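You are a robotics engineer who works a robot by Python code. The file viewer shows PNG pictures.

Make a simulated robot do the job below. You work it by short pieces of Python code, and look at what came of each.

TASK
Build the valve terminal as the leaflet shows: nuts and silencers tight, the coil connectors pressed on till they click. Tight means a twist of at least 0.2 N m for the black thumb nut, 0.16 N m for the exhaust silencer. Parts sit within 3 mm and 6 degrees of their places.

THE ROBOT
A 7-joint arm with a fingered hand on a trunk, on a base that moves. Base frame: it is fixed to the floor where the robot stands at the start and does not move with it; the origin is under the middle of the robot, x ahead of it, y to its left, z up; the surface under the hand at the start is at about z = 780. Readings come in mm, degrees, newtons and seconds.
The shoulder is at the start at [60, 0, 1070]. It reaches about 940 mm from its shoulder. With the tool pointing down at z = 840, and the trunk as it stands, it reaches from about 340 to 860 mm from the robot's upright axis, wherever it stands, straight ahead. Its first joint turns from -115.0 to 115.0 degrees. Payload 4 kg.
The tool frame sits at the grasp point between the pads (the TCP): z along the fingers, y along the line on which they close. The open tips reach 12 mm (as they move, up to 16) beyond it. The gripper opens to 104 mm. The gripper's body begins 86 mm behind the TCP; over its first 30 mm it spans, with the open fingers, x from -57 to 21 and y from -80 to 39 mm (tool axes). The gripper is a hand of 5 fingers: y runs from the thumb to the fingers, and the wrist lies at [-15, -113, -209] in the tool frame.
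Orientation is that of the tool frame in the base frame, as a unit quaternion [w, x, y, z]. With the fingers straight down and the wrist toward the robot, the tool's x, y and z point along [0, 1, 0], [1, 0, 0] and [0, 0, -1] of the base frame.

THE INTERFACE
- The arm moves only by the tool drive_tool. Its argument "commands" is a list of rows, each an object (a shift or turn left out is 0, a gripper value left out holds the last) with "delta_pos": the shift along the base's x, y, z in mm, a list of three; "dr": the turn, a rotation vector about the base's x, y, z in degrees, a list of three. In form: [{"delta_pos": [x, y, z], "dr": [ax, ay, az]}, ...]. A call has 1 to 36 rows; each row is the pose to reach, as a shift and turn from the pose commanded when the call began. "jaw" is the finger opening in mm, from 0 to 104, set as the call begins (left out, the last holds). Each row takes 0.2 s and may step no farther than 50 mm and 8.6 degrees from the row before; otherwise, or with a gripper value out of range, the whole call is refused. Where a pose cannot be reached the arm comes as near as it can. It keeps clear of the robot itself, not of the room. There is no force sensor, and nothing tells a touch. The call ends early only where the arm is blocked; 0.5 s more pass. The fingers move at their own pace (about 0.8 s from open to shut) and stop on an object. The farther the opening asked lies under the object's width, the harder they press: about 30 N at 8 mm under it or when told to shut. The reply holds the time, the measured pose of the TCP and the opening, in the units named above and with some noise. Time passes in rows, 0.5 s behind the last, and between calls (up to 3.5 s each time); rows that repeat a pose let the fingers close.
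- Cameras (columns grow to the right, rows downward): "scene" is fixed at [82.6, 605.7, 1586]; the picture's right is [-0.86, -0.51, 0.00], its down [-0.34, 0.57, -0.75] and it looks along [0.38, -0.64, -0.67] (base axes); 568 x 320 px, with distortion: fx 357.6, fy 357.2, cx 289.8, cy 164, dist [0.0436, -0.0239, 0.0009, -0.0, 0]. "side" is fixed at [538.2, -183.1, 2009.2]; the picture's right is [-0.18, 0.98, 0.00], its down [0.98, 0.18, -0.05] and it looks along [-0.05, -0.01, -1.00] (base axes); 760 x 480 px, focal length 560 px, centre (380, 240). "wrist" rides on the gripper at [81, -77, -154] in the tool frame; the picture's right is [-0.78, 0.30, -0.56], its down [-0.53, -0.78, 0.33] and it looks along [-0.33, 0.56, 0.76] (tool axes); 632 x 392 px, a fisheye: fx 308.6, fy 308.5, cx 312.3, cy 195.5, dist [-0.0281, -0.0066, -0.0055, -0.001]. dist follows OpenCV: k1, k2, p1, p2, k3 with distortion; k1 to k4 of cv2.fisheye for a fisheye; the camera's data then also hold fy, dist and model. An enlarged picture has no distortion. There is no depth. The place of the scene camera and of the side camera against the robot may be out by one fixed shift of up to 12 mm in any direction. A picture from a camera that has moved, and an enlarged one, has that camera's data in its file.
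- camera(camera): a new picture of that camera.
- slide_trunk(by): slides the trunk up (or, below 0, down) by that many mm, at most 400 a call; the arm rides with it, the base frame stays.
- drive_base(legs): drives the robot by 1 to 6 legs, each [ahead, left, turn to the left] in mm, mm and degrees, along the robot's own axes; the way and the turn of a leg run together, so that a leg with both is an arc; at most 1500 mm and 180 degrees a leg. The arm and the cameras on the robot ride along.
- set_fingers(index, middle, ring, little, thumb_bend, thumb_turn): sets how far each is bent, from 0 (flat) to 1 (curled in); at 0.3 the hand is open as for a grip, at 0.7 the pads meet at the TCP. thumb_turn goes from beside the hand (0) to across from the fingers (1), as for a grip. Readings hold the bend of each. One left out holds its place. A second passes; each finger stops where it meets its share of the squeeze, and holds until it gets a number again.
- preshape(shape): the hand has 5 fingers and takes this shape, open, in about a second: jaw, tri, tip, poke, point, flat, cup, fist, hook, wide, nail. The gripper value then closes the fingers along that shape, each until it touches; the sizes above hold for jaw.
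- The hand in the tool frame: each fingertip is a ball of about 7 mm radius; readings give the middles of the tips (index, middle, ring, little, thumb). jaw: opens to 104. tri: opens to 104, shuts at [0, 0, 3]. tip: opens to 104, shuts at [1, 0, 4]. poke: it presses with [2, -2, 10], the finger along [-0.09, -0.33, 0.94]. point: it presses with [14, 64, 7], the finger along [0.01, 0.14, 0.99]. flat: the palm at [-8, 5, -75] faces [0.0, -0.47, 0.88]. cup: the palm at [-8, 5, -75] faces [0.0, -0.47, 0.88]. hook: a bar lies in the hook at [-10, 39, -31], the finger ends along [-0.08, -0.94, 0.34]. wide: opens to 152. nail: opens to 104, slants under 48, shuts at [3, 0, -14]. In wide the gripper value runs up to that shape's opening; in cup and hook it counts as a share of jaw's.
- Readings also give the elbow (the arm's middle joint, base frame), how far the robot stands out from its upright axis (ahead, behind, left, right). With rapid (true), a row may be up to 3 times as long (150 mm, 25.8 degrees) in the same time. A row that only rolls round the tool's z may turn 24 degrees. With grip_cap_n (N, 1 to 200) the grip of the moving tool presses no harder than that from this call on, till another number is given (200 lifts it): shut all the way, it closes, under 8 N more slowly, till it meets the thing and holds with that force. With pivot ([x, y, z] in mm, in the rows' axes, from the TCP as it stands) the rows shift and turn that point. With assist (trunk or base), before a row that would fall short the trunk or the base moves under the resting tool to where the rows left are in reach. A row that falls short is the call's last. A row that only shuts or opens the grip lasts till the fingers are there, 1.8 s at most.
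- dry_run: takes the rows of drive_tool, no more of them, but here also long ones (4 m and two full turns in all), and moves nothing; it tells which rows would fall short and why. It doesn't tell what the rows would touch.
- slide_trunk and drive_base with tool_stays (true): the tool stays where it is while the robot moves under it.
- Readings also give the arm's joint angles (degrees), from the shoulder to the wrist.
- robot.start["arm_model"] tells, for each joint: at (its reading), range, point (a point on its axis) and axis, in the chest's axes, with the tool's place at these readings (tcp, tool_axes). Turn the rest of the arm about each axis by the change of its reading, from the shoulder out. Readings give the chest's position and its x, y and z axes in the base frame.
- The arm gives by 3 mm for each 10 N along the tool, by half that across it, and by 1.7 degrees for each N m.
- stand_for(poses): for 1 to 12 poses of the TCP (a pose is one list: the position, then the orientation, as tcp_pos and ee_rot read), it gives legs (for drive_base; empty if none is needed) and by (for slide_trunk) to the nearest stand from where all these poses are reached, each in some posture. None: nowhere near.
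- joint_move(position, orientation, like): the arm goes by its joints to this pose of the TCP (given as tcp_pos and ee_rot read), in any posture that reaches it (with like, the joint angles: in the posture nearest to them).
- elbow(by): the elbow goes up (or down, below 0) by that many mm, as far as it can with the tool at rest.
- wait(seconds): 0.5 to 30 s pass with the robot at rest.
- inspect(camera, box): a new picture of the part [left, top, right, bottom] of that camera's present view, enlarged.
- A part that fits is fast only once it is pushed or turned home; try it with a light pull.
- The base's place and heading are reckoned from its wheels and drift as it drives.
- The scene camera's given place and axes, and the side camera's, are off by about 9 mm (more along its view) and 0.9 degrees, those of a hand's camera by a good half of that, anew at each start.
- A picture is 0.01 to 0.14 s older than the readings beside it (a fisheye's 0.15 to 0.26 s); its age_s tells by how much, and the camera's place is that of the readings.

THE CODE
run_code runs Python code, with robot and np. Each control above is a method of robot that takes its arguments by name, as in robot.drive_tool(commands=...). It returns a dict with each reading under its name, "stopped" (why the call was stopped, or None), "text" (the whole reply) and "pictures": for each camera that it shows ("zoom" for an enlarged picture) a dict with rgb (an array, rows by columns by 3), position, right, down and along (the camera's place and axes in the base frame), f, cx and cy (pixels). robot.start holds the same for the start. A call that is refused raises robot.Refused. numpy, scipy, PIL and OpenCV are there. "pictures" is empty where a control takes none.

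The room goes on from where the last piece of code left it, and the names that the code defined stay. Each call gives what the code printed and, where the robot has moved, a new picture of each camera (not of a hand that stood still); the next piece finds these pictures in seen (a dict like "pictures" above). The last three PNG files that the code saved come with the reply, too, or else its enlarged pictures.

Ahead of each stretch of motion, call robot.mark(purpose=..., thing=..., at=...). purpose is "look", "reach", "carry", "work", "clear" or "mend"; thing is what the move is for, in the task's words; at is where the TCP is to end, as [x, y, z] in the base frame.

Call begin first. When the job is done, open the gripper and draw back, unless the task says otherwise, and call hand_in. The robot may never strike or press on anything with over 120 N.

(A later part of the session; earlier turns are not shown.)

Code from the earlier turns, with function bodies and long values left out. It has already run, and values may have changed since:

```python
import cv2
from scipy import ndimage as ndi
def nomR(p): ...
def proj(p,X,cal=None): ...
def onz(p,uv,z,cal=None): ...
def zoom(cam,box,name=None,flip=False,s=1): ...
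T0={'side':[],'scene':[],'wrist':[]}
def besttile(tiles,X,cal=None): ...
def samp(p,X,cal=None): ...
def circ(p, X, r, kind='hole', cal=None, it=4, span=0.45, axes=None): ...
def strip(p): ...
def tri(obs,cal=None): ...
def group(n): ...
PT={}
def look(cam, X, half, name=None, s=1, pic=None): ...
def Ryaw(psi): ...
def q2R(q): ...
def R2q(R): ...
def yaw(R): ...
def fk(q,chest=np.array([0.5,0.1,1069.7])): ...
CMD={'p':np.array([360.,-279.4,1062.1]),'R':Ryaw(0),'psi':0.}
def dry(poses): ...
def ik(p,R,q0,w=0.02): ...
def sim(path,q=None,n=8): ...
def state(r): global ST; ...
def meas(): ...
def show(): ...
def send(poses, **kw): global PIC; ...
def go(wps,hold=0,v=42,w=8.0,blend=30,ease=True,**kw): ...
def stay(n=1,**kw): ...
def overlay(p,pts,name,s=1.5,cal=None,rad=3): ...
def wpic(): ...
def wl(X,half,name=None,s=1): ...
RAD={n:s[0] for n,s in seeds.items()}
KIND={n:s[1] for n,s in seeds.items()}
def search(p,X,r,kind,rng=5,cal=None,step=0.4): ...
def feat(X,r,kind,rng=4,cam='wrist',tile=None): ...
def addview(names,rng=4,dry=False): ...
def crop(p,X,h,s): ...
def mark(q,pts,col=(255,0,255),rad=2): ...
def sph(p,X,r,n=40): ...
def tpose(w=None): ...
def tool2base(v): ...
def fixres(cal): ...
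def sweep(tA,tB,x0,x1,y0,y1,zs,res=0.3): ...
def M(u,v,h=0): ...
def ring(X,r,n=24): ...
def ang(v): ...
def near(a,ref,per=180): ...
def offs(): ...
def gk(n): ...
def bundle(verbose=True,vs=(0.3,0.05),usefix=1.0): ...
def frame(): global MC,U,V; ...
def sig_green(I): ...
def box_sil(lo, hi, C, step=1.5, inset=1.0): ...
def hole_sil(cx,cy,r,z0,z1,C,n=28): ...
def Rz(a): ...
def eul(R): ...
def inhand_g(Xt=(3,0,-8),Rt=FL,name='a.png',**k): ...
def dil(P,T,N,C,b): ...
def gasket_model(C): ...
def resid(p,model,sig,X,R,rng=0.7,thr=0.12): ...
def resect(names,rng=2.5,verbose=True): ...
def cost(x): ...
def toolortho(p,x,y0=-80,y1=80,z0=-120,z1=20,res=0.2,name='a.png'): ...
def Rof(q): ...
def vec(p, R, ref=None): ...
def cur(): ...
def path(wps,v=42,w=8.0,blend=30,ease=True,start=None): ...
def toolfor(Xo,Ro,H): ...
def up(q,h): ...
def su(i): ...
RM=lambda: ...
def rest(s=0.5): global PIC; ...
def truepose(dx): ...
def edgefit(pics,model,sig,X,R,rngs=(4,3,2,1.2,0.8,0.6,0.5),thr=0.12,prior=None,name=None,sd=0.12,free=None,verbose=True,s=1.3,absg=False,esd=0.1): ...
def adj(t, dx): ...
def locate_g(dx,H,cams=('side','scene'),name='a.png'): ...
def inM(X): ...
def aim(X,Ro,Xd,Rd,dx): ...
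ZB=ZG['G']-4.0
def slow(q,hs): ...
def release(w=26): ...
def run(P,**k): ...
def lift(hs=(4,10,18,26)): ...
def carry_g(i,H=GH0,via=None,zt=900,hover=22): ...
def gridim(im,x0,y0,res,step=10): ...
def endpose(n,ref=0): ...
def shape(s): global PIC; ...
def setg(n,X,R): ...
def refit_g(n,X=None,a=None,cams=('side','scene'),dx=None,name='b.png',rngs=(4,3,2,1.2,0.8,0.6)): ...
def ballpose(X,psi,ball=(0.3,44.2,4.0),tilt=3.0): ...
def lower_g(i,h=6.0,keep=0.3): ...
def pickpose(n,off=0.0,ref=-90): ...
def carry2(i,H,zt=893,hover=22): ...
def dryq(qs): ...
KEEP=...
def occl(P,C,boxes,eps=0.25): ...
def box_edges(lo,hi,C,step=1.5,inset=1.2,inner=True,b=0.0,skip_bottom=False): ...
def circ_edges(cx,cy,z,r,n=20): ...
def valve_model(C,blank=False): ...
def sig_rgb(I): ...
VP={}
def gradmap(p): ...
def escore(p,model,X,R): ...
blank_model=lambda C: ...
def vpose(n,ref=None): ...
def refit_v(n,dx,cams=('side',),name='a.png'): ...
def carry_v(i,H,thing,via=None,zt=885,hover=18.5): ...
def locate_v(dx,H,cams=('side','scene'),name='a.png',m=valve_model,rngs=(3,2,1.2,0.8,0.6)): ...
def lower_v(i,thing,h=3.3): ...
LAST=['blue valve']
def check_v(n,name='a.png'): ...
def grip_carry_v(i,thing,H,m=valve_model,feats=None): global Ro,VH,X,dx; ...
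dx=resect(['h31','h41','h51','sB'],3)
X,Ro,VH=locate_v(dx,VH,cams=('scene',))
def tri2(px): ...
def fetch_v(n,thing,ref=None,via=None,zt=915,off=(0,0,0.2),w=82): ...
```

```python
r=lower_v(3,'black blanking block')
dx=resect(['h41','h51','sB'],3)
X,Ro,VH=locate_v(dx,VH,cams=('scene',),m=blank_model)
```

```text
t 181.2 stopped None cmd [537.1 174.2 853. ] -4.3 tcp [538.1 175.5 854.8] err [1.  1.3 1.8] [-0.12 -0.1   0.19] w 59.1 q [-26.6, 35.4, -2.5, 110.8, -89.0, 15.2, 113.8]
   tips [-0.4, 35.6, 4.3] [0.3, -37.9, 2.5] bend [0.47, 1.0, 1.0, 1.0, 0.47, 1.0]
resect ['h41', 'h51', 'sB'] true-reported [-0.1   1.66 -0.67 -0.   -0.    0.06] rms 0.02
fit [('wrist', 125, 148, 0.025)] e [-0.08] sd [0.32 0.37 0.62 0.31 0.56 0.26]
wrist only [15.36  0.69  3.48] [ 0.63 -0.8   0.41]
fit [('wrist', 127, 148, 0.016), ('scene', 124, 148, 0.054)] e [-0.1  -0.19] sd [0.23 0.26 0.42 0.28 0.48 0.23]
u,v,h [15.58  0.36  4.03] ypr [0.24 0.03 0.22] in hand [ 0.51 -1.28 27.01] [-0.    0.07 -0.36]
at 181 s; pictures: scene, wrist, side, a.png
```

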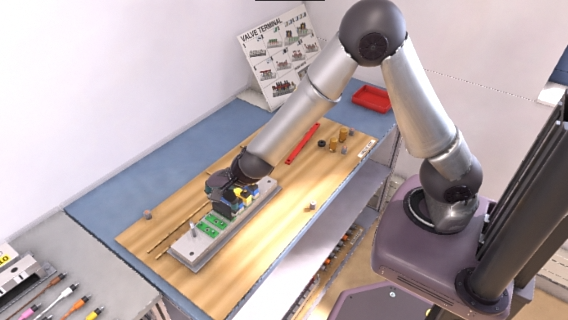

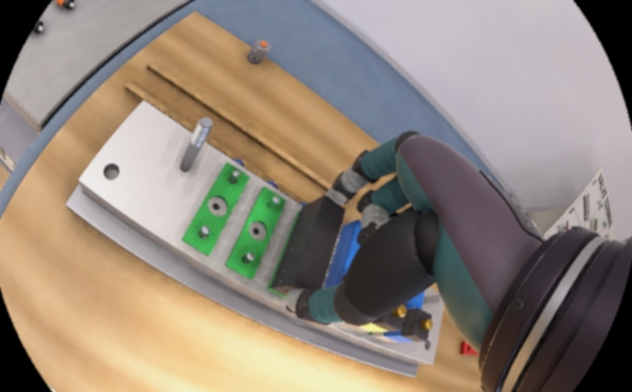

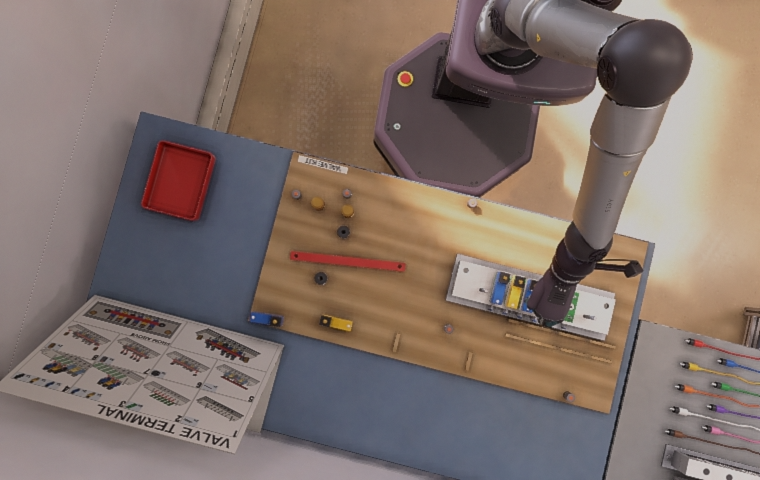

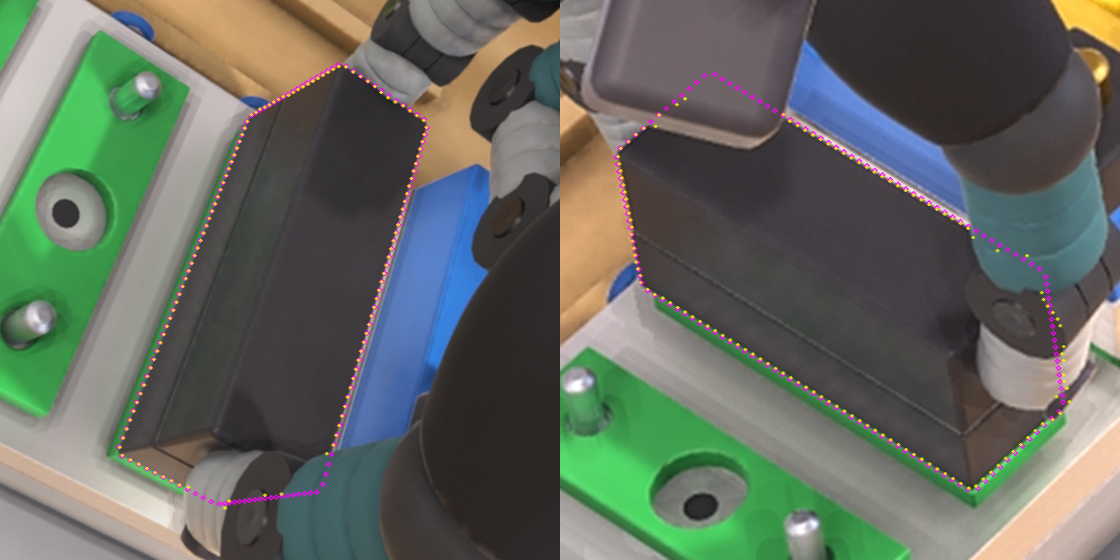

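```python
q=fetch_v('y1','yellow valve',via=[(600,-20,925,35,0,0)])
H=check_v('y1')
```

```text
every row is in reach

t 182.7 stopped None cmd [537.1 174.2 853. ] -4.3 tcp [536.1 175.5 853.8] err [-1.   1.3  0.8] [-0.2  -0.02  0.19] w 83.5 q [-26.6, 35.6, -2.5, 110.7, -89.1, 15.2, 113.9]
   tips [-0.6, 48.2, 4.0] [-0.9, -49.0, 3.3] bend [0.38, 0.93, 0.96, 0.96, 0.38, 0.99]
t 187.4 stopped None cmd [ 658.8 -239.6  813.4] 86.5 tcp [ 658.  -240.   814.7] err [-0.8 -0.4  1.3] [-0.01 -0.23 -0.12] w 83.4 q [32.1, 93.0, 70.6, 3.8, -36.9, 101.0, -113.0]
   tips [-0.6, 48.2, 4.0] [-0.9, -49.0, 3.3] bend [0.38, 0.93, 0.95, 0.96, 0.38, 0.99]
fit [('wrist', 245, 269, 0.096)] e [-0.1] sd [0.16 0.15 0.27 0.16 0.17 0.11]
in hand [-1.56 -0.75 26.92] [ 0.11  0.4  -0.22]
at 187 s; pictures: scene, wrist, side, a.png
```

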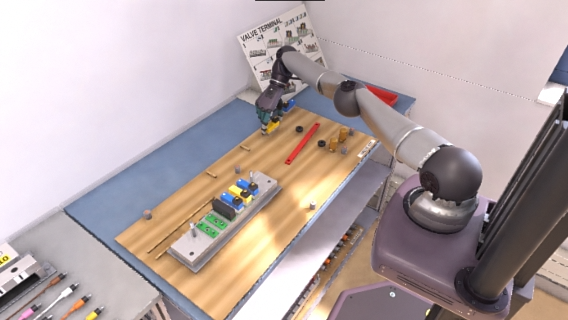

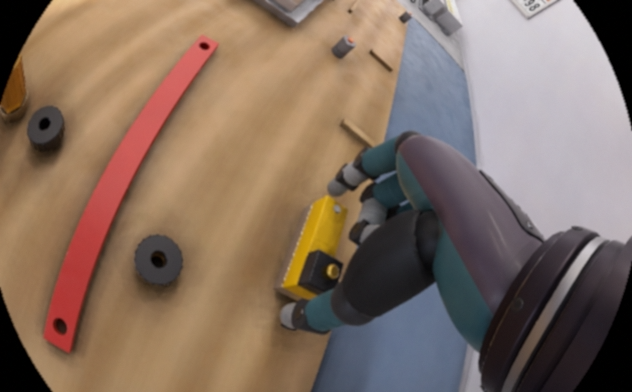

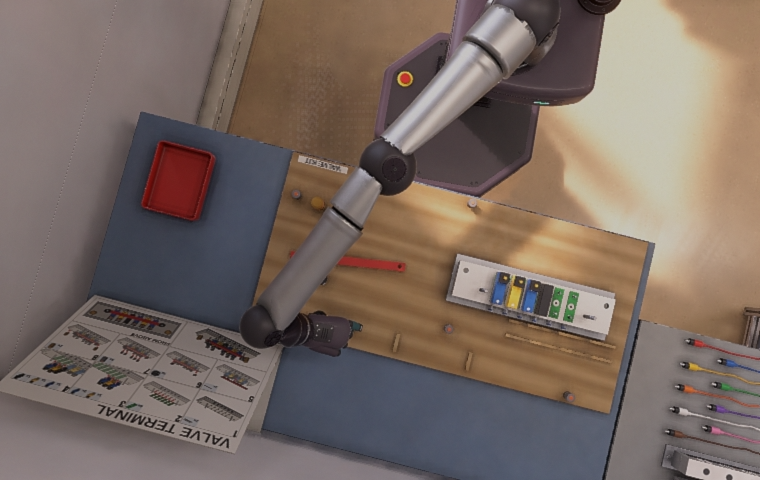

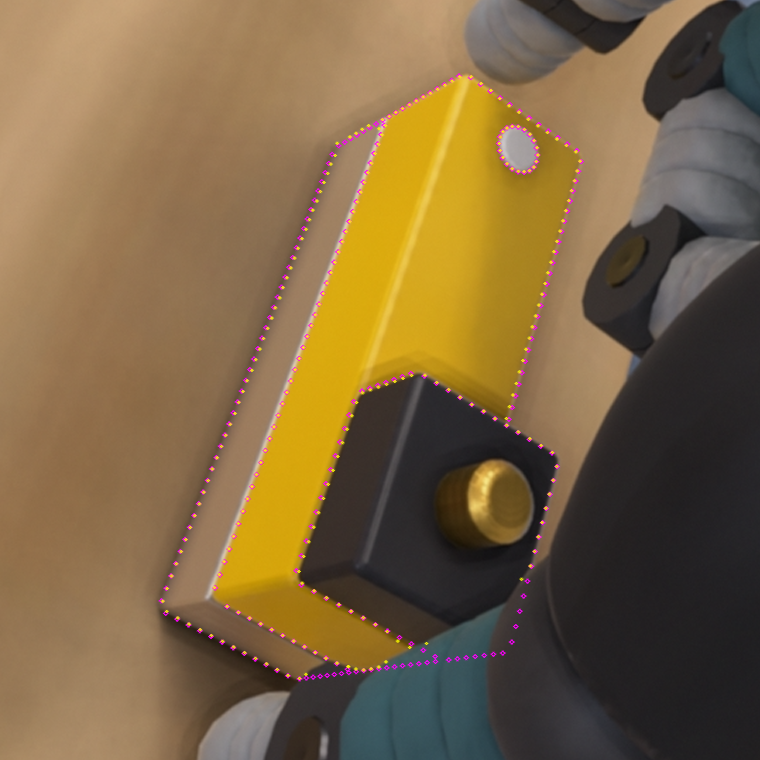

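```python
dx=resect(['barA','barB','n1','n2','y1d','c4'],3)
KEEP.update(n2=adj(wl(PT['n2'],25),dx),barA=adj(wl(PT['barA'],25),dx),barB=adj(wl(PT['barB'],30),dx))
grip_carry_v(4,'yellow valve',H,feats=['h51','sB','c5'])
```

```text
resect ['barA', 'barB', 'n1', 'n2', 'y1d'] true-reported [-2.48 -2.18 -0.5  -0.25  0.01  0.14] rms 0.12
t 189.7 stopped None cmd [ 658.8 -239.6  813.4] 86.5 tcp [ 658.  -240.   814.8] err [-0.8 -0.4  1.4] [ 0.11 -0.23 -0.12] w 59.8 q [32.1, 93.0, 70.6, 3.8, -36.8, 101.0, -113.0]
   tips [1.3, 36.2, 4.1] [-0.3, -37.2, 2.7] bend [0.47, 0.99, 1.0, 1.0, 0.47, 1.0]
t 194.1 stopped None cmd [539.3 209.5 867.8] -4.4 tcp [540.7 211.1 869. ] err [1.4 1.6 1.2] [-0.08  0.08  0.11] w 59.8 q [-30.6, 35.4, -1.8, 106.7, -72.3, 19.4, 99.8]
   tips [1.4, 36.5, 4.1] [0.2, -37.6, 3.4] bend [0.47, 1.0, 1.0, 1.0, 0.47, 1.0]
resect ['h51', 'sB', 'c5'] true-reported [-2.3   1.    0.75  0.01  0.15 -0.02] rms 0.014
fit [('wrist', 221, 269, 0.054)] e [-0.01] sd [0.18 0.17 0.3  0.16 0.15 0.1 ]
wrist only [50.51 -0.22 18.72] [-0.53  0.78  1.15]
fit [('wrist', 221, 269, 0.068), ('scene', 216, 268, 0.231)] e [-0.    0.26] sd [0.17 0.16 0.28 0.14 0.15 0.09]
u,v,h [50.47 -0.08 18.47] ypr [-0.45  0.63  1.3 ] in hand [ 0.11 -1.35 27.74] [-0.48  0.42  1.42]
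at 194 s; pictures: scene, wrist, side, a.png
```

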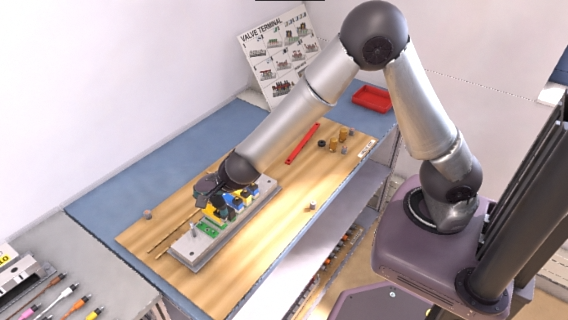

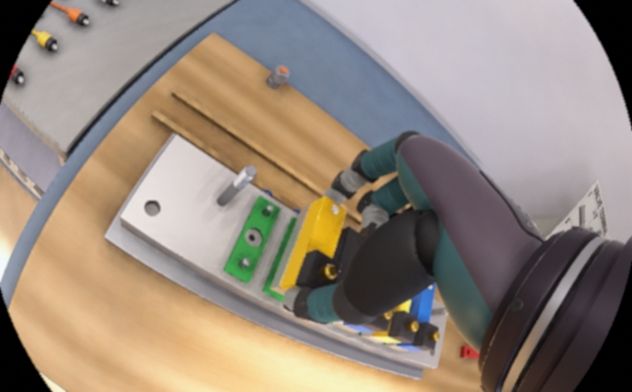

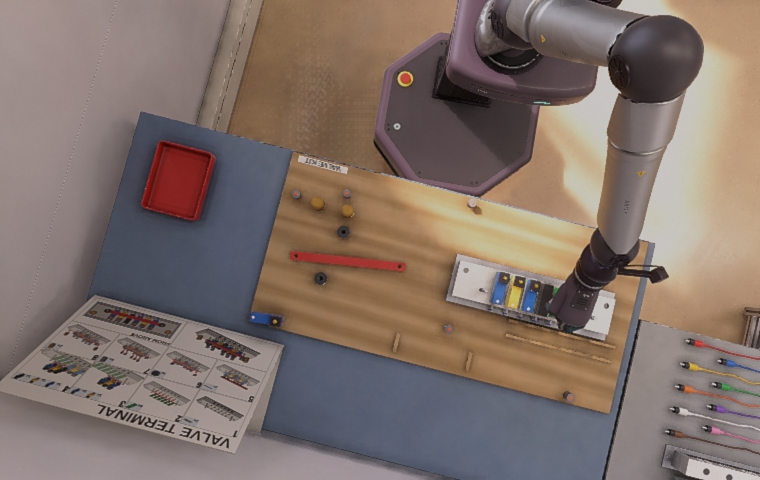

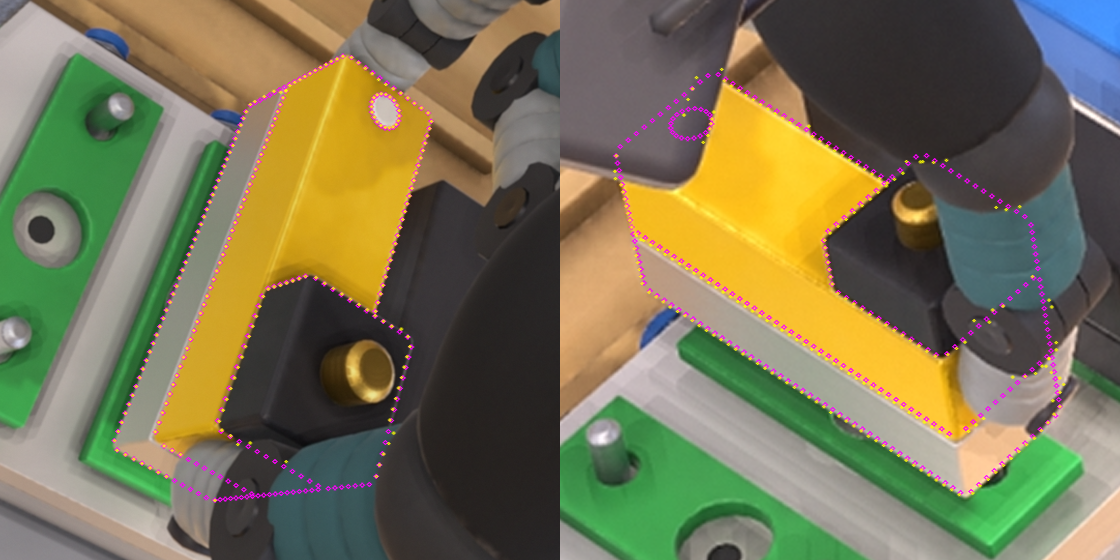

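```python
def lower_v(i,thing,h=3.3):
    q=aim(X,Ro,M(su(i),0,h),RM(),dx);robot.mark(purpose='carry',thing=thing,at=[float(v) for v in q[:3]])
    return run(slow(q,[x-h for x in(17.8,16.5,15.3,14,12,9,6,4.3)]+[0]))
r=lower_v(4,'yellow valve')
dx=resect(['h51','sB','c5'],3)
X,Ro,VH=locate_v(dx,VH,cams=('scene',))
```

```text
t 196.1 stopped None cmd [538.9 207.7 852.7] -3.9 tcp [540.  209.5 856.5] err [1.1 1.8 3.8] [-0.13 -0.06  0.14] w 59.8 q [-33.8, 37.4, -5.3, 107.0, -77.8, 18.3, 106.0]
   tips [1.4, 36.5, 4.1] [0.2, -37.6, 3.4] bend [0.47, 1.0, 1.0, 1.0, 0.47, 1.0]
resect ['h51', 'sB', 'c5'] true-reported [-2.71  0.77 -0.5  -0.    0.04  0.  ] rms 0.003
fit [('wrist', 222, 269, 0.061)] e [-0.] sd [0.19 0.19 0.31 0.17 0.16 0.11]
wrist only [47.98 -0.41  3.54] [-0.05  0.15 -0.15]
fit [('wrist', 222, 269, 0.08), ('scene', 196, 268, 0.105)] e [-0.01 -0.  ] sd [0.17 0.15 0.26 0.13 0.13 0.09]
u,v,h [48.03 -0.39  3.55] ypr [0.07 0.1  0.11] in hand [ 0.14 -1.41 27.57] [-0.49  0.68  1.48]
at 196 s; pictures: scene, wrist, side, a.png
```

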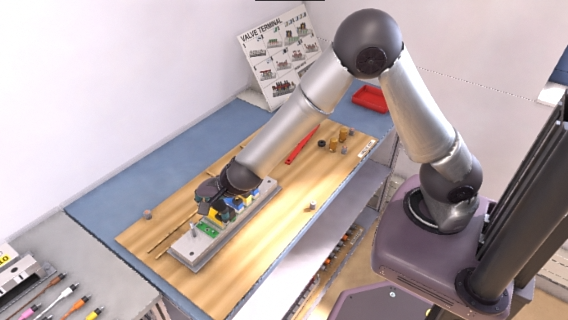

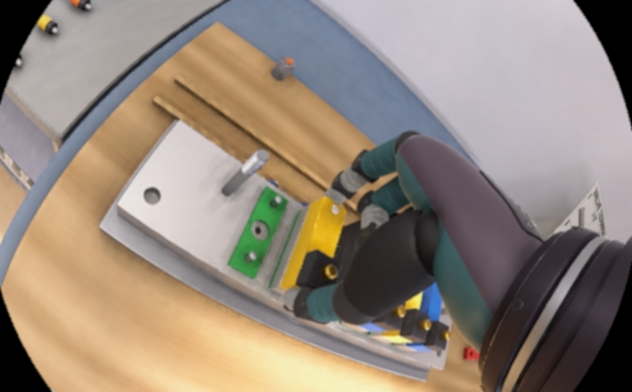

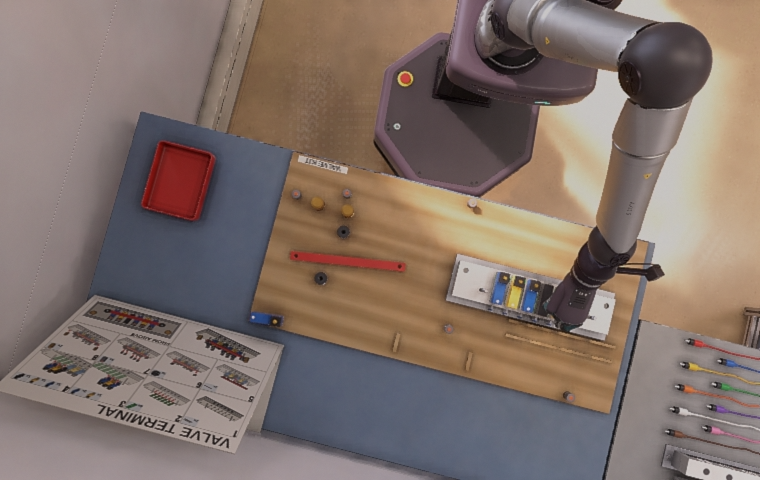

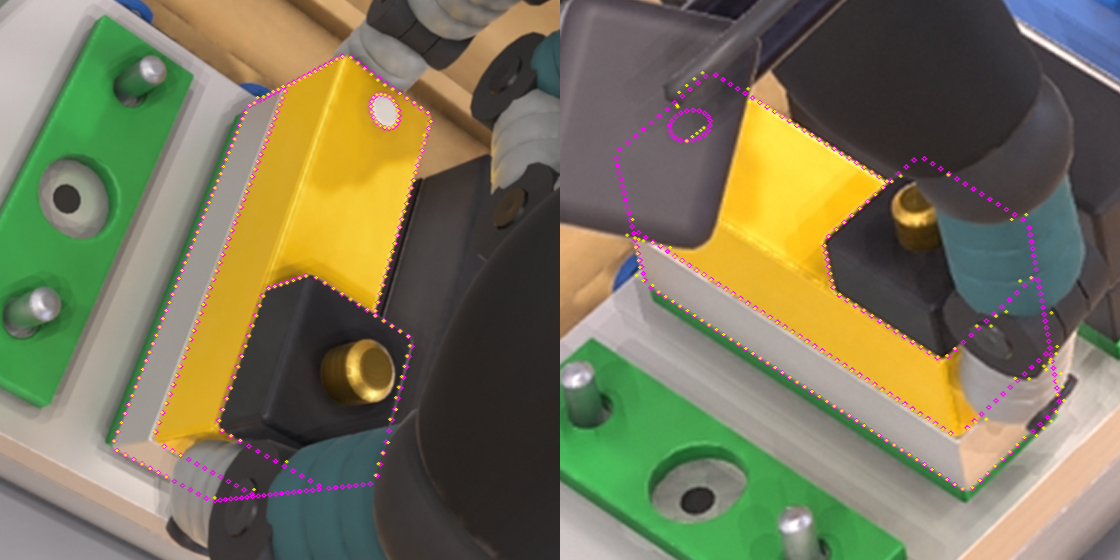

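```python
for n,u in(('tA',-112),('tB',112)):
    X0=M(u,12,57);ob=[]
    for cam in('side','scene'):
        t=besttile(T0[cam],X0);X1,sc=search(t,X0,3.1,'dot',1.5,step=0.2);X2,r_,e=circ(t,X1,3.1,'dot',span=0.2);print(n,cam,inM(X2).round(2),round(r_,2),round(e,2));ob.append(dict(p=t,uv=proj(t,X2)))
    print(inM(tri(ob)).round(2))
q=fetch_v('b1','blue valve',via=[(610,-80,925,-45,0,0)])
H=check_v('b1')
```

```text
tA side [-112.21   12.02   57.  ] 2.96 0.04
tA scene [-111.52   11.17   57.  ] 3.22 0.17
[-112.11   11.91   56.14]
tB side [111.94  12.02  57.  ] 3.02 0.05
tB scene [112.29  11.51  57.  ] 3.0 0.07
[112.09  11.96  56.47]
every row is in reach

t 197.6 stopped None cmd [538.9 207.7 852.7] -3.9 tcp [540.2 209.7 854.5] err [1.3 2.  1.8] [-0.13 -0.06  0.14] w 84.1 q [-33.9, 37.5, -5.4, 107.0, -78.1, 18.3, 106.4]
   tips [0.6, 48.2, 4.3] [0.7, -48.9, 3.2] bend [0.38, 0.93, 0.95, 0.97, 0.38, 0.99]
t 203.1 stopped None cmd [ 675.  -386.8  813.4] -89.0 tcp [ 674.1 -385.9  815. ] err [-0.9  0.9  1.6] [ 0.12 -0.11  0.1 ] w 84.0 q [21.1, 73.7, -10.2, 40.9, -29.9, 53.3, 81.9]
   tips [0.6, 48.2, 4.3] [0.7, -48.9, 3.2] bend [0.38, 0.93, 0.95, 0.96, 0.38, 0.99]
fit [('wrist', 252, 269, 0.094)] e [0.01] sd [0.17 0.18 0.32 0.14 0.15 0.11]
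in hand [ 0.27 -1.93 27.49] [-0.34  0.17 -0.89]
at 203 s; pictures: scene, wrist, side, a.png
```

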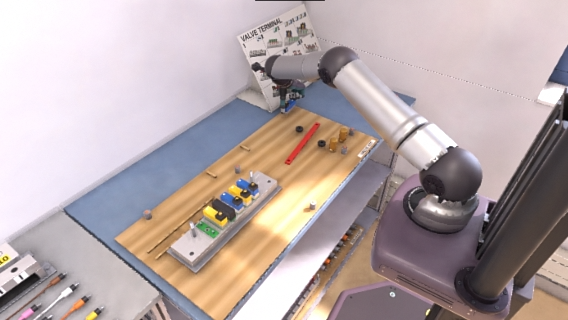

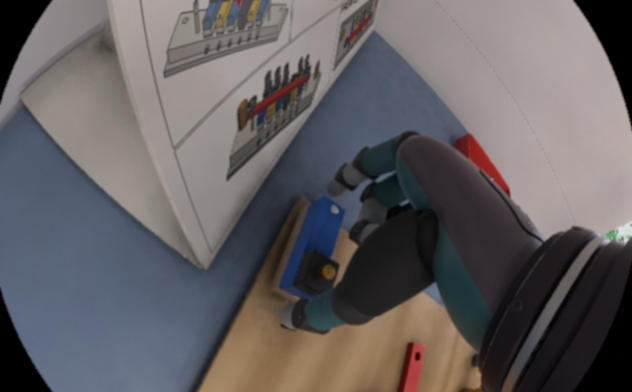

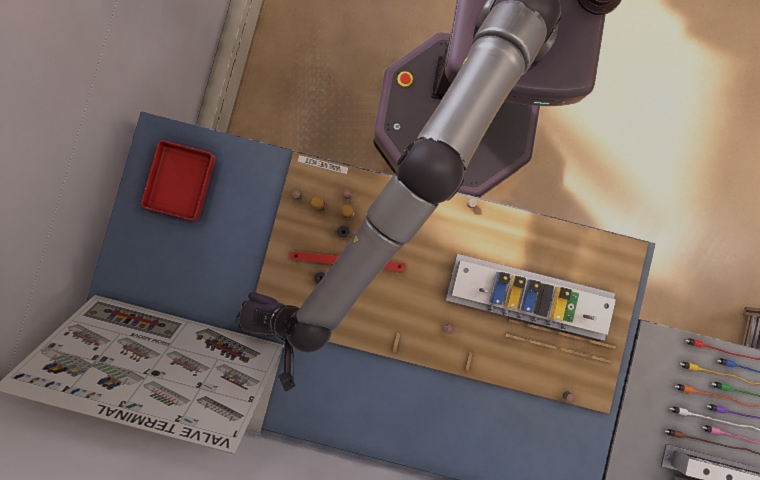

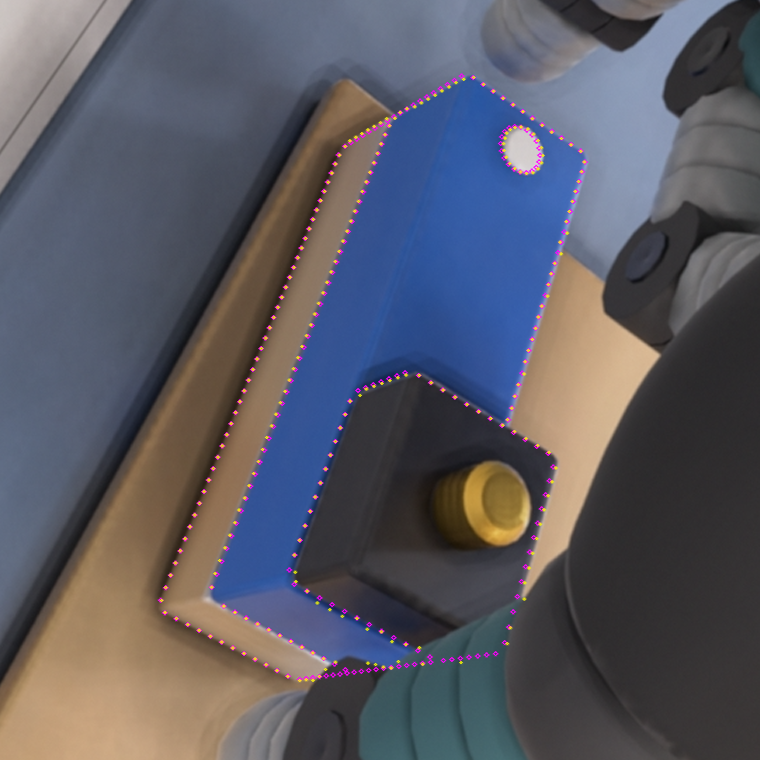

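```python
zoom('wrist',[215,45,335,185],'b.png',s=1.6)
PT['tA']=M(-112.1,12,56.3);PT['tB']=M(112.05,12,56.3)
for n in('tA','tB'):RAD[n]=3.0;KIND[n]='dot'
grip_carry_v(5,'blue valve',H,feats=['sB','c5','tB'])
```

```text
t 205.4 stopped None cmd [ 675.  -386.8  813.4] -89.0 tcp [ 674.1 -385.8  814.9] err [-0.9  1.   1.5] [ 0.12 -0.11  0.1 ] w 58.7 q [21.0, 73.7, -10.2, 41.0, -30.0, 53.3, 82.0]
   tips [-0.1, 35.4, 4.2] [0.0, -39.9, 3.4] bend [0.48, 0.99, 1.0, 1.0, 0.47, 1.0]
t 211.0 stopped None cmd [541.6 239.6 868.4] -4.4 tcp [542.4 242.1 870.3] err [0.8 2.5 1.9] [ 0.24 -0.09 -0.05] w 57.9 q [-33.9, 36.9, -1.8, 103.3, -67.4, 22.0, 97.4]
   tips [-0.1, 35.4, 4.2] [0.0, -39.9, 3.4] bend [0.48, 1.0, 1.0, 1.0, 0.48, 1.0]
resect ['sB', 'c5', 'tB'] true-reported [-0.77  1.77  0.14  0.11  0.04  0.08] rms 0.011
fit [('wrist', 229, 269, 0.041)] e [-0.01] sd [0.16 0.16 0.28 0.15 0.14 0.09]
wrist only [83.39 -1.12 19.27] [ 0.01  0.61 -0.5 ]
fit [('wrist', 228, 269, 0.072), ('scene', 228, 268, 0.184)] e [ 0.1  -0.32] sd [0.16 0.15 0.27 0.14 0.13 0.08]
u,v,h [83.   -0.79 18.63] ypr [ 0.09  0.53 -0.4 ] in hand [ 1.04 -1.68 27.33] [ 0.13  0.52 -0.52]
at 211 s; pictures: scene, wrist, side, b.png, a.png
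```

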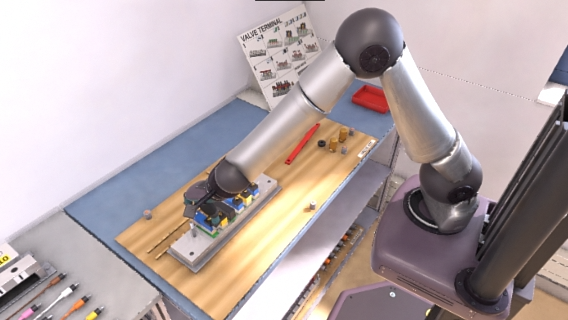

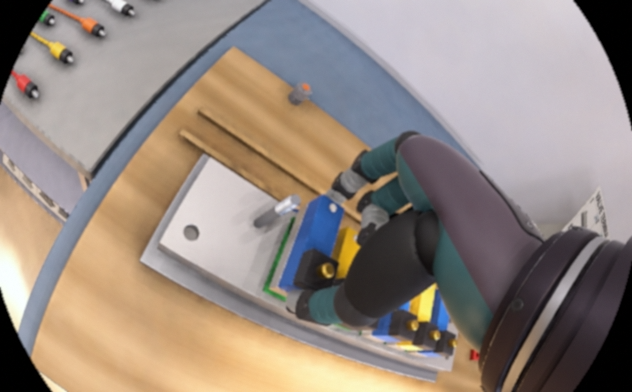

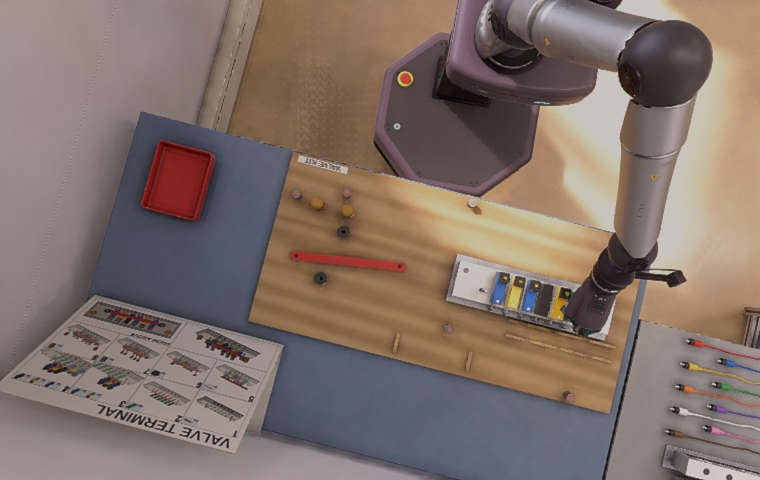

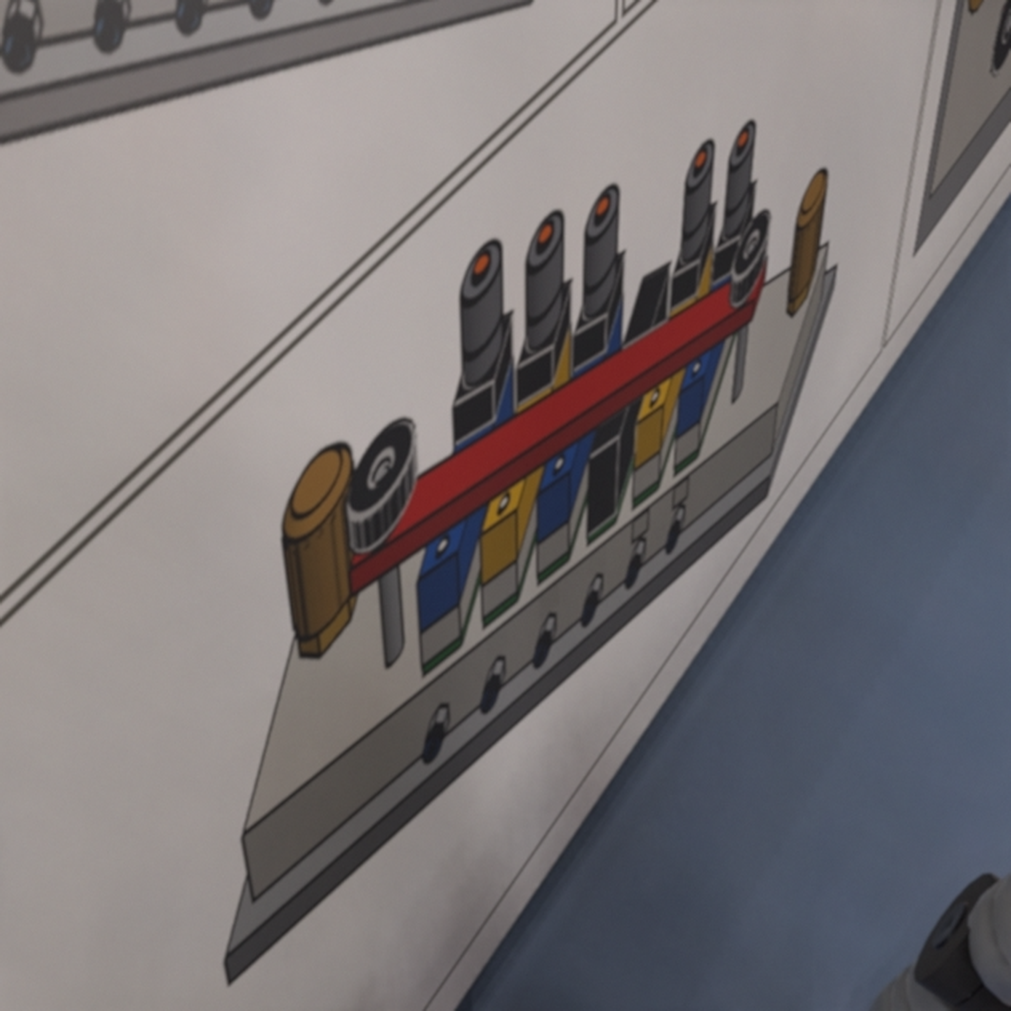

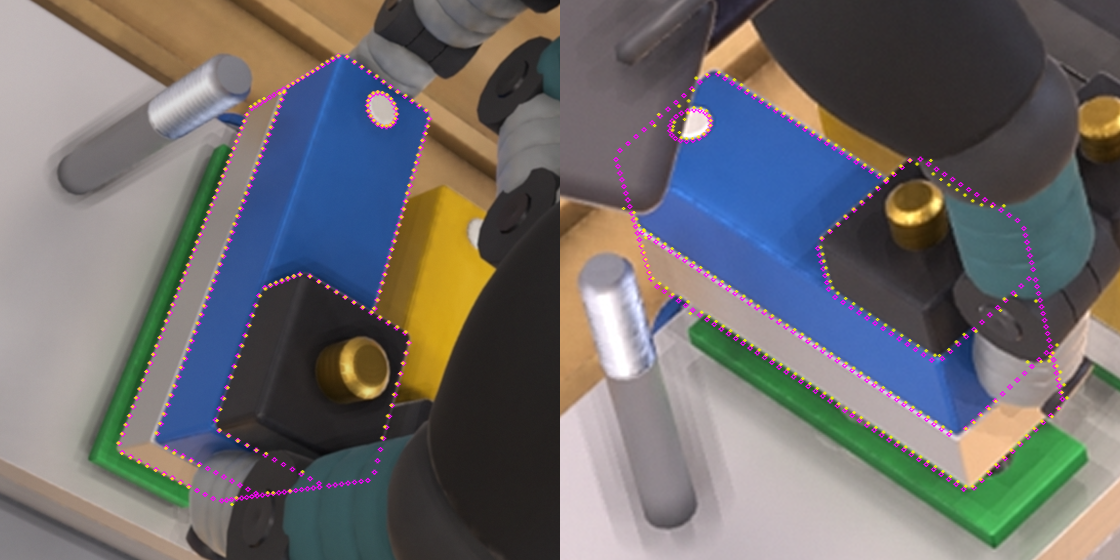

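```python
X=M(83.2,-0.95,18.95)
r=lower_v(5,'blue valve')
dx=resect(['sB','c5','tB'],3)
X,Ro,VH=locate_v(dx,VH,cams=('scene',))
```

```text
t 213.4 stopped None cmd [542.  236.2 852.8] -4.5 tcp [542.  236.7 854. ] err [-0.   0.5  1.2] [-0.12  0.3   0.04] w 57.9 q [-36.4, 38.9, -5.5, 104.0, -71.8, 19.0, 103.4]
   tips [-0.1, 35.4, 4.2] [0.6, -38.7, 2.7] bend [0.48, 1.0, 1.0, 1.0, 0.48, 1.0]
resect ['sB', 'c5'] true-reported [-1.18  0.86 -0.57 -0.    0.01 -0.04] rms 0.004
fit [('wrist', 231, 269, 0.064)] e [-0.01] sd [0.17 0.16 0.28 0.16 0.14 0.09]
wrist only [80.07 -0.39  3.94] [-0.96  0.2   1.68]
fit [('wrist', 231, 269, 0.055), ('scene', 205, 268, 0.149)] e [-0.01 -0.03] sd [0.14 0.14 0.24 0.13 0.12 0.08]
u,v,h [80.02 -0.32  3.84] ypr [-0.92  0.1   1.56] in hand [ 2.93 -1.72 26.99] [-0.93  0.38  1.36]
at 213 s; pictures: scene, wrist, side, a.png
```

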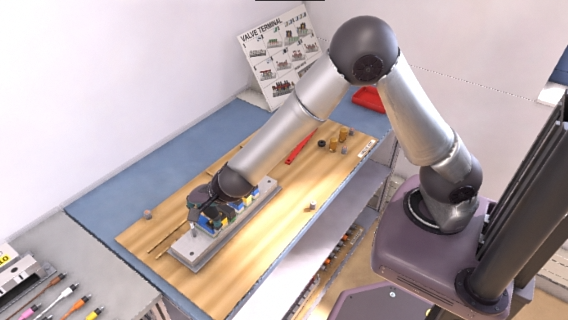

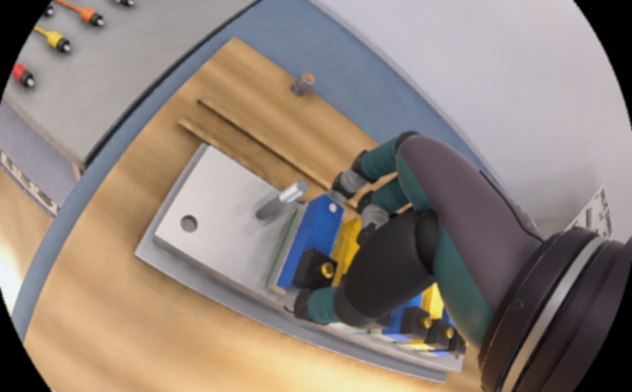

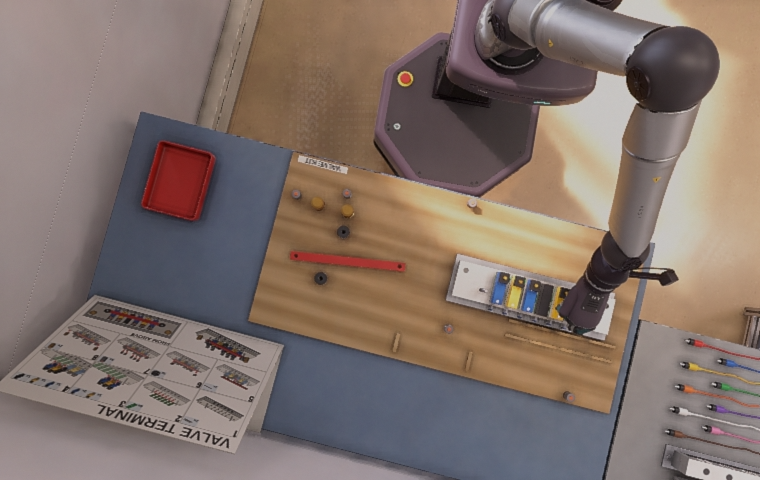

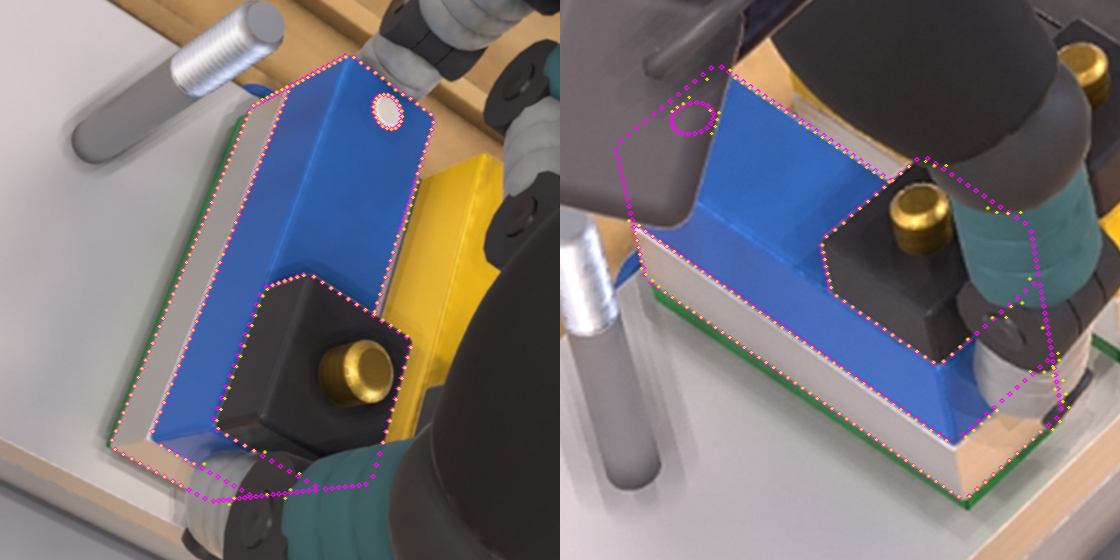

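```python
BD=dict(L=124.,W=9.,T=7.8,r=4.65,d=112.)
def sig_red(I): I=I.astype(np.float32); return (I[...,0]-1.6*np.maximum(I[...,1],I[...,2]))/(I.sum(-1)+30)*2
def bar_model(C):
    P,T,N=box_sil([-BD['L'],-BD['W'],-BD['T']],[BD['L'],BD['W'],0],C,step=2.5)
    for cx in(-BD['d'],BD['d']):
        a_,b_,c_=hole_sil(cx,0,BD['r'],-BD['T'],0,C,40);P+=a_;T+=b_;N+=c_
    return np.array(P),np.array(T),np.array(N)
Xb=(PT['barA']+PT['barB'])/2;Rb=Rz(ang(PT['barB']-PT['barA']))
tb=[besttile(T0[c],PT[n]) for c in('side','scene','wrist') for n in('barA','barB')]
for k in('L','W','T','r','d','W','T'):
    v0=BD[k];vs=v0+np.arange(-1.5,1.51,0.1);sc=[]
    for v in vs: BD[k]=v;sc.append(sum(escore(t,bar_model,Xb,Rb) for t in tb))
    BD[k]=float(vs[np.argmax(ndi.gaussian_filter1d(sc,1))])
print({k:round(v,2) for k,v in BD.items()},Xb,eul(Rb))
psi=ang(Rb[:,0])-90;t=Xb-Ryaw(psi)@[-8,-0.3,0];qb=np.array([t[0],t[1],ZB+12.0,psi,0,0])
c=cur();wp=[up(c,62),(540,-50,920,0,0,0),up(qb,70),up(qb,45)];rr=dryq(wp+[qb])
robot.mark(purpose='clear',thing='blue valve',at=[float(v) for v in wp[0][:3]])
stay(1,jaw=80)
robot.mark(purpose='reach',thing='red clamp bar',at=[float(v) for v in qb[:3]])
run(path(wp,v=44,blend=35))
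shape('tri')
c_=look('side',M(0,0,30),75,'a.png',1.6)
```

```text
{'L': 124.0, 'W': 9.0, 'T': 6.8, 'r': 4.45, 'd': 112.3} [ 525.97286173 -239.37643119  794.06177903] [93.88  0.    0.  ]
every row is in reach

t 214.9 stopped None cmd [542.  236.2 852.8] -4.5 tcp [542.1 236.7 853.8] err [0.1 0.5 1. ] [-0.12  0.3   0.04] w 80.6 q [-36.4, 39.0, -5.5, 104.0, -71.8, 19.0, 103.4]
   tips [-0.3, 47.1, 3.7] [-0.1, -47.8, 2.8] bend [0.39, 0.93, 0.96, 0.97, 0.39, 0.99]
t 219.6 stopped None cmd [ 525.7 -231.4  843.1] 3.9 tcp [ 527.2 -229.8  844.6] err [1.5 1.6 1.5] [-0.08  0.08 -0.15] w 80.6 q [72.6, 53.5, 50.0, 103.4, -52.5, 13.0, -1.1]
   tips [-0.3, 47.1, 3.7] [-0.1, -47.8, 2.8] bend [0.39, 0.93, 0.95, 0.96, 0.39, 0.99]
t 220.5 stopped None cmd [ 525.7 -231.4  843.1] 3.9 tcp [ 527.6 -229.7  844.8] err [1.9 1.7 1.7] [-0.08  0.08 -0.15] w 96.5 q [72.5, 53.5, 50.0, 103.4, -52.5, 13.1, -1.1]
   tips [9.3, 58.4, 3.4] [0.8, -58.5, 1.8] bend [0.31, 0.33, 0.95, 0.96, 0.33, 0.98]
[[9.3, 58.4, 3.4], [-9.2, 55.7, 5.0], [-25.3, -7.3, -54.5], [-35.6, -8.0, -62.7], [0.8, -58.5, 1.8]]
at 221 s; pictures: scene, wrist, side, a.png
```

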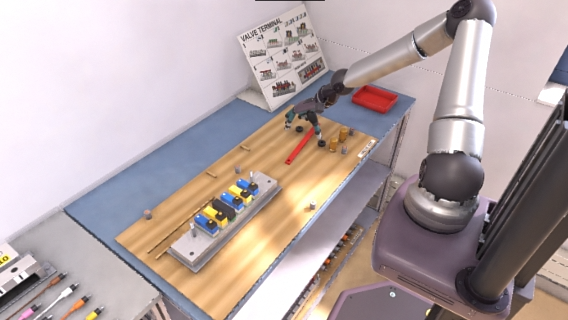

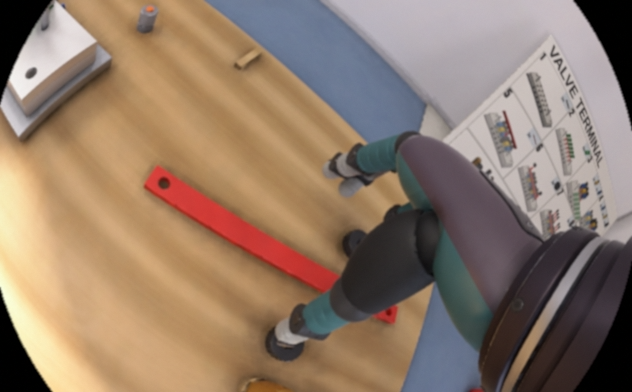

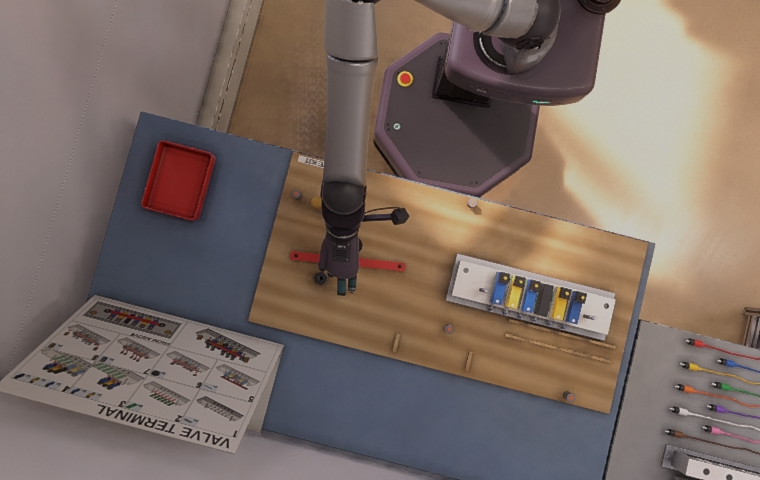

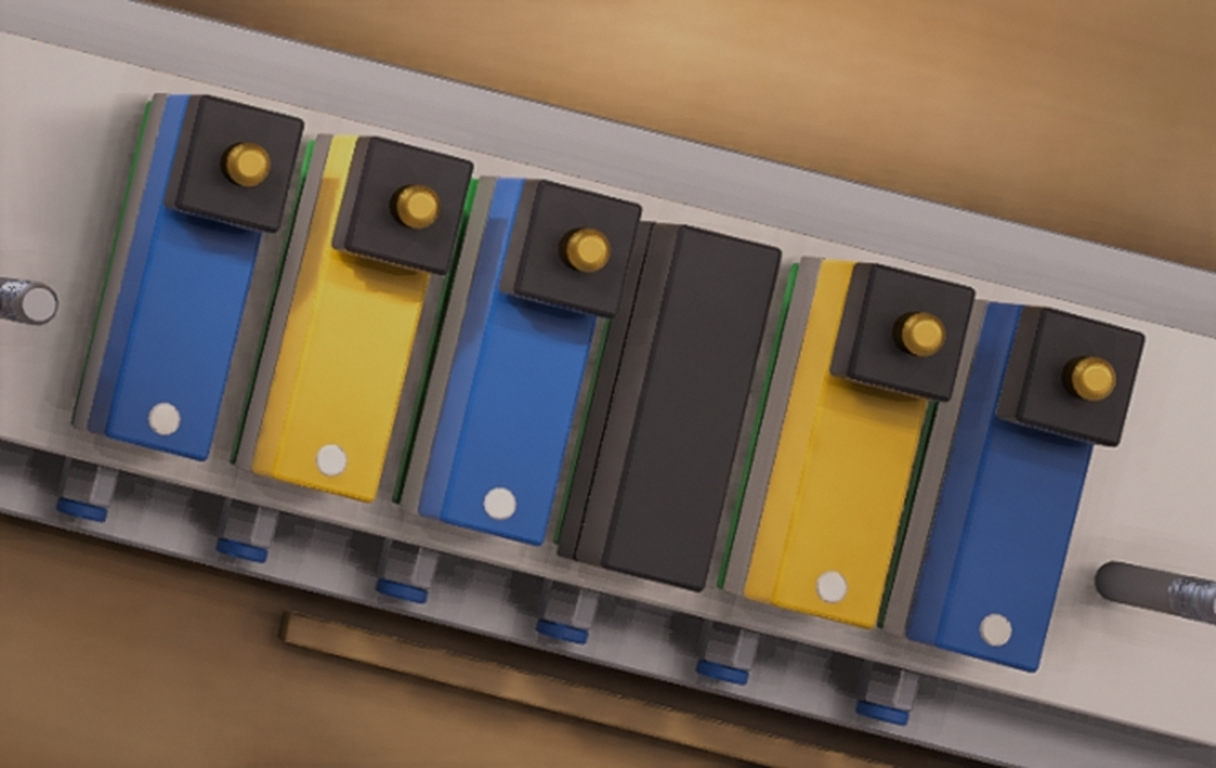

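```python
SV={}
for i in range(6):
    X0=M(su(i),0,3.8);ps=[look(c,X0+[0,0,20],45) for c in('side','scene')]
    SV[i]=edgefit(ps,blank_model if i==3 else valve_model,sig_rgb,X0,RM(),thr=0.05,rngs=(1.5,1,0.8),verbose=False);print(i,inM(SV[i][0]).round(2),eul(RM().T@SV[i][1]))
    if i!=3:
        Xd=SV[i][0]+SV[i][1]@[27,0,31.0];ob=[]
        for p in ps: X2,r_,e=circ(p,Xd,2.95,'dot',span=0.25);ob.append(dict(p=p,uv=proj(p,X2)))
        PT[f'v{i}d']=tri(ob);RAD[f'v{i}d']=2.95;KIND[f'v{i}d']='dot';print('   dot',inM(PT[f'v{i}d']).round(2))
dx=resect(['barB','sA','c4','tA'],3);OFF=truepose(dx)[0]-CMD['p'];print('off',OFF,eul(truepose(dx)[1]@CMD['R'].T))
t=Xb-Ryaw(psi)@[-7,-0.3,0];qb=np.array([t[0],t[1],ZB+12.3,psi,0,0]);qb[:3]-=OFF*0.6
r=run(path([up(qb,20),up(qb,2)],v=16,blend=8)+slow(qb,(0,)),jaw=30);print(ST['fingertips'])
dx=resect(['barB','sA','c4','tA'],3);print('off',truepose(dx)[0]-CMD['p'])
b=wl(tool2base([0,0,0]),45,'a.png',1.3)
```

```text
0 [-80.16  -0.58   3.7 ] [-0.22  0.39  0.02]
   dot [-80.3   26.5   34.74]
1 [-48.06  -0.74   3.86] [-0.47  0.33 -0.06]
   dot [-48.29  26.34  34.82]
2 [-15.74  -0.62   3.61] [-0.23  0.42  0.1 ]
   dot [-15.9   26.47  34.71]
3 [15.09  0.73  3.3 ] [ 0.05  0.04 -0.04]
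4 [47.71 -0.74  3.81] [-0.09  0.25  0.04]
   dot [47.63 26.33 34.84]
5 [79.63 -0.36  3.57] [-0.96  0.37  0.13]
   dot [79.17 26.76 34.7 ]
resect ['barB'] true-reported [-2.25  0.08 -0.39 -0.01  0.01  0.02] rms 0.002
off [ 0.06206681 -0.30613304 -0.57575772] [-0.03 -0.1   0.01]
t 227.5 stopped None cmd [ 525.8 -232.2  798.8] 3.9 tcp [ 525.2 -230.7  800.2] err [-0.6  1.5  1.4] [-0.08 -0.08 -0.15] w 28.3 q [67.4, 56.3, 41.8, 102.6, -54.4, 6.3, 0.6]
   tips [7.7, 22.0, 4.0] [-0.4, -22.2, 2.4] bend [0.58, 0.59, 0.95, 0.96, 0.59, 1.0]
[[7.7, 22.0, 4.0], [-8.9, 20.4, 4.3], [-25.3, -7.3, -54.5], [-35.6, -8.0, -62.7], [-0.4, -22.2, 2.4]]
resect ['barB'] true-reported [-2.48 -0.29 -0.62 -0.01  0.    0.02] rms 0.002
off [-0.72086352 -0.03159153 -0.23149934]
at 227 s; pictures: scene, wrist, side, a.png
```

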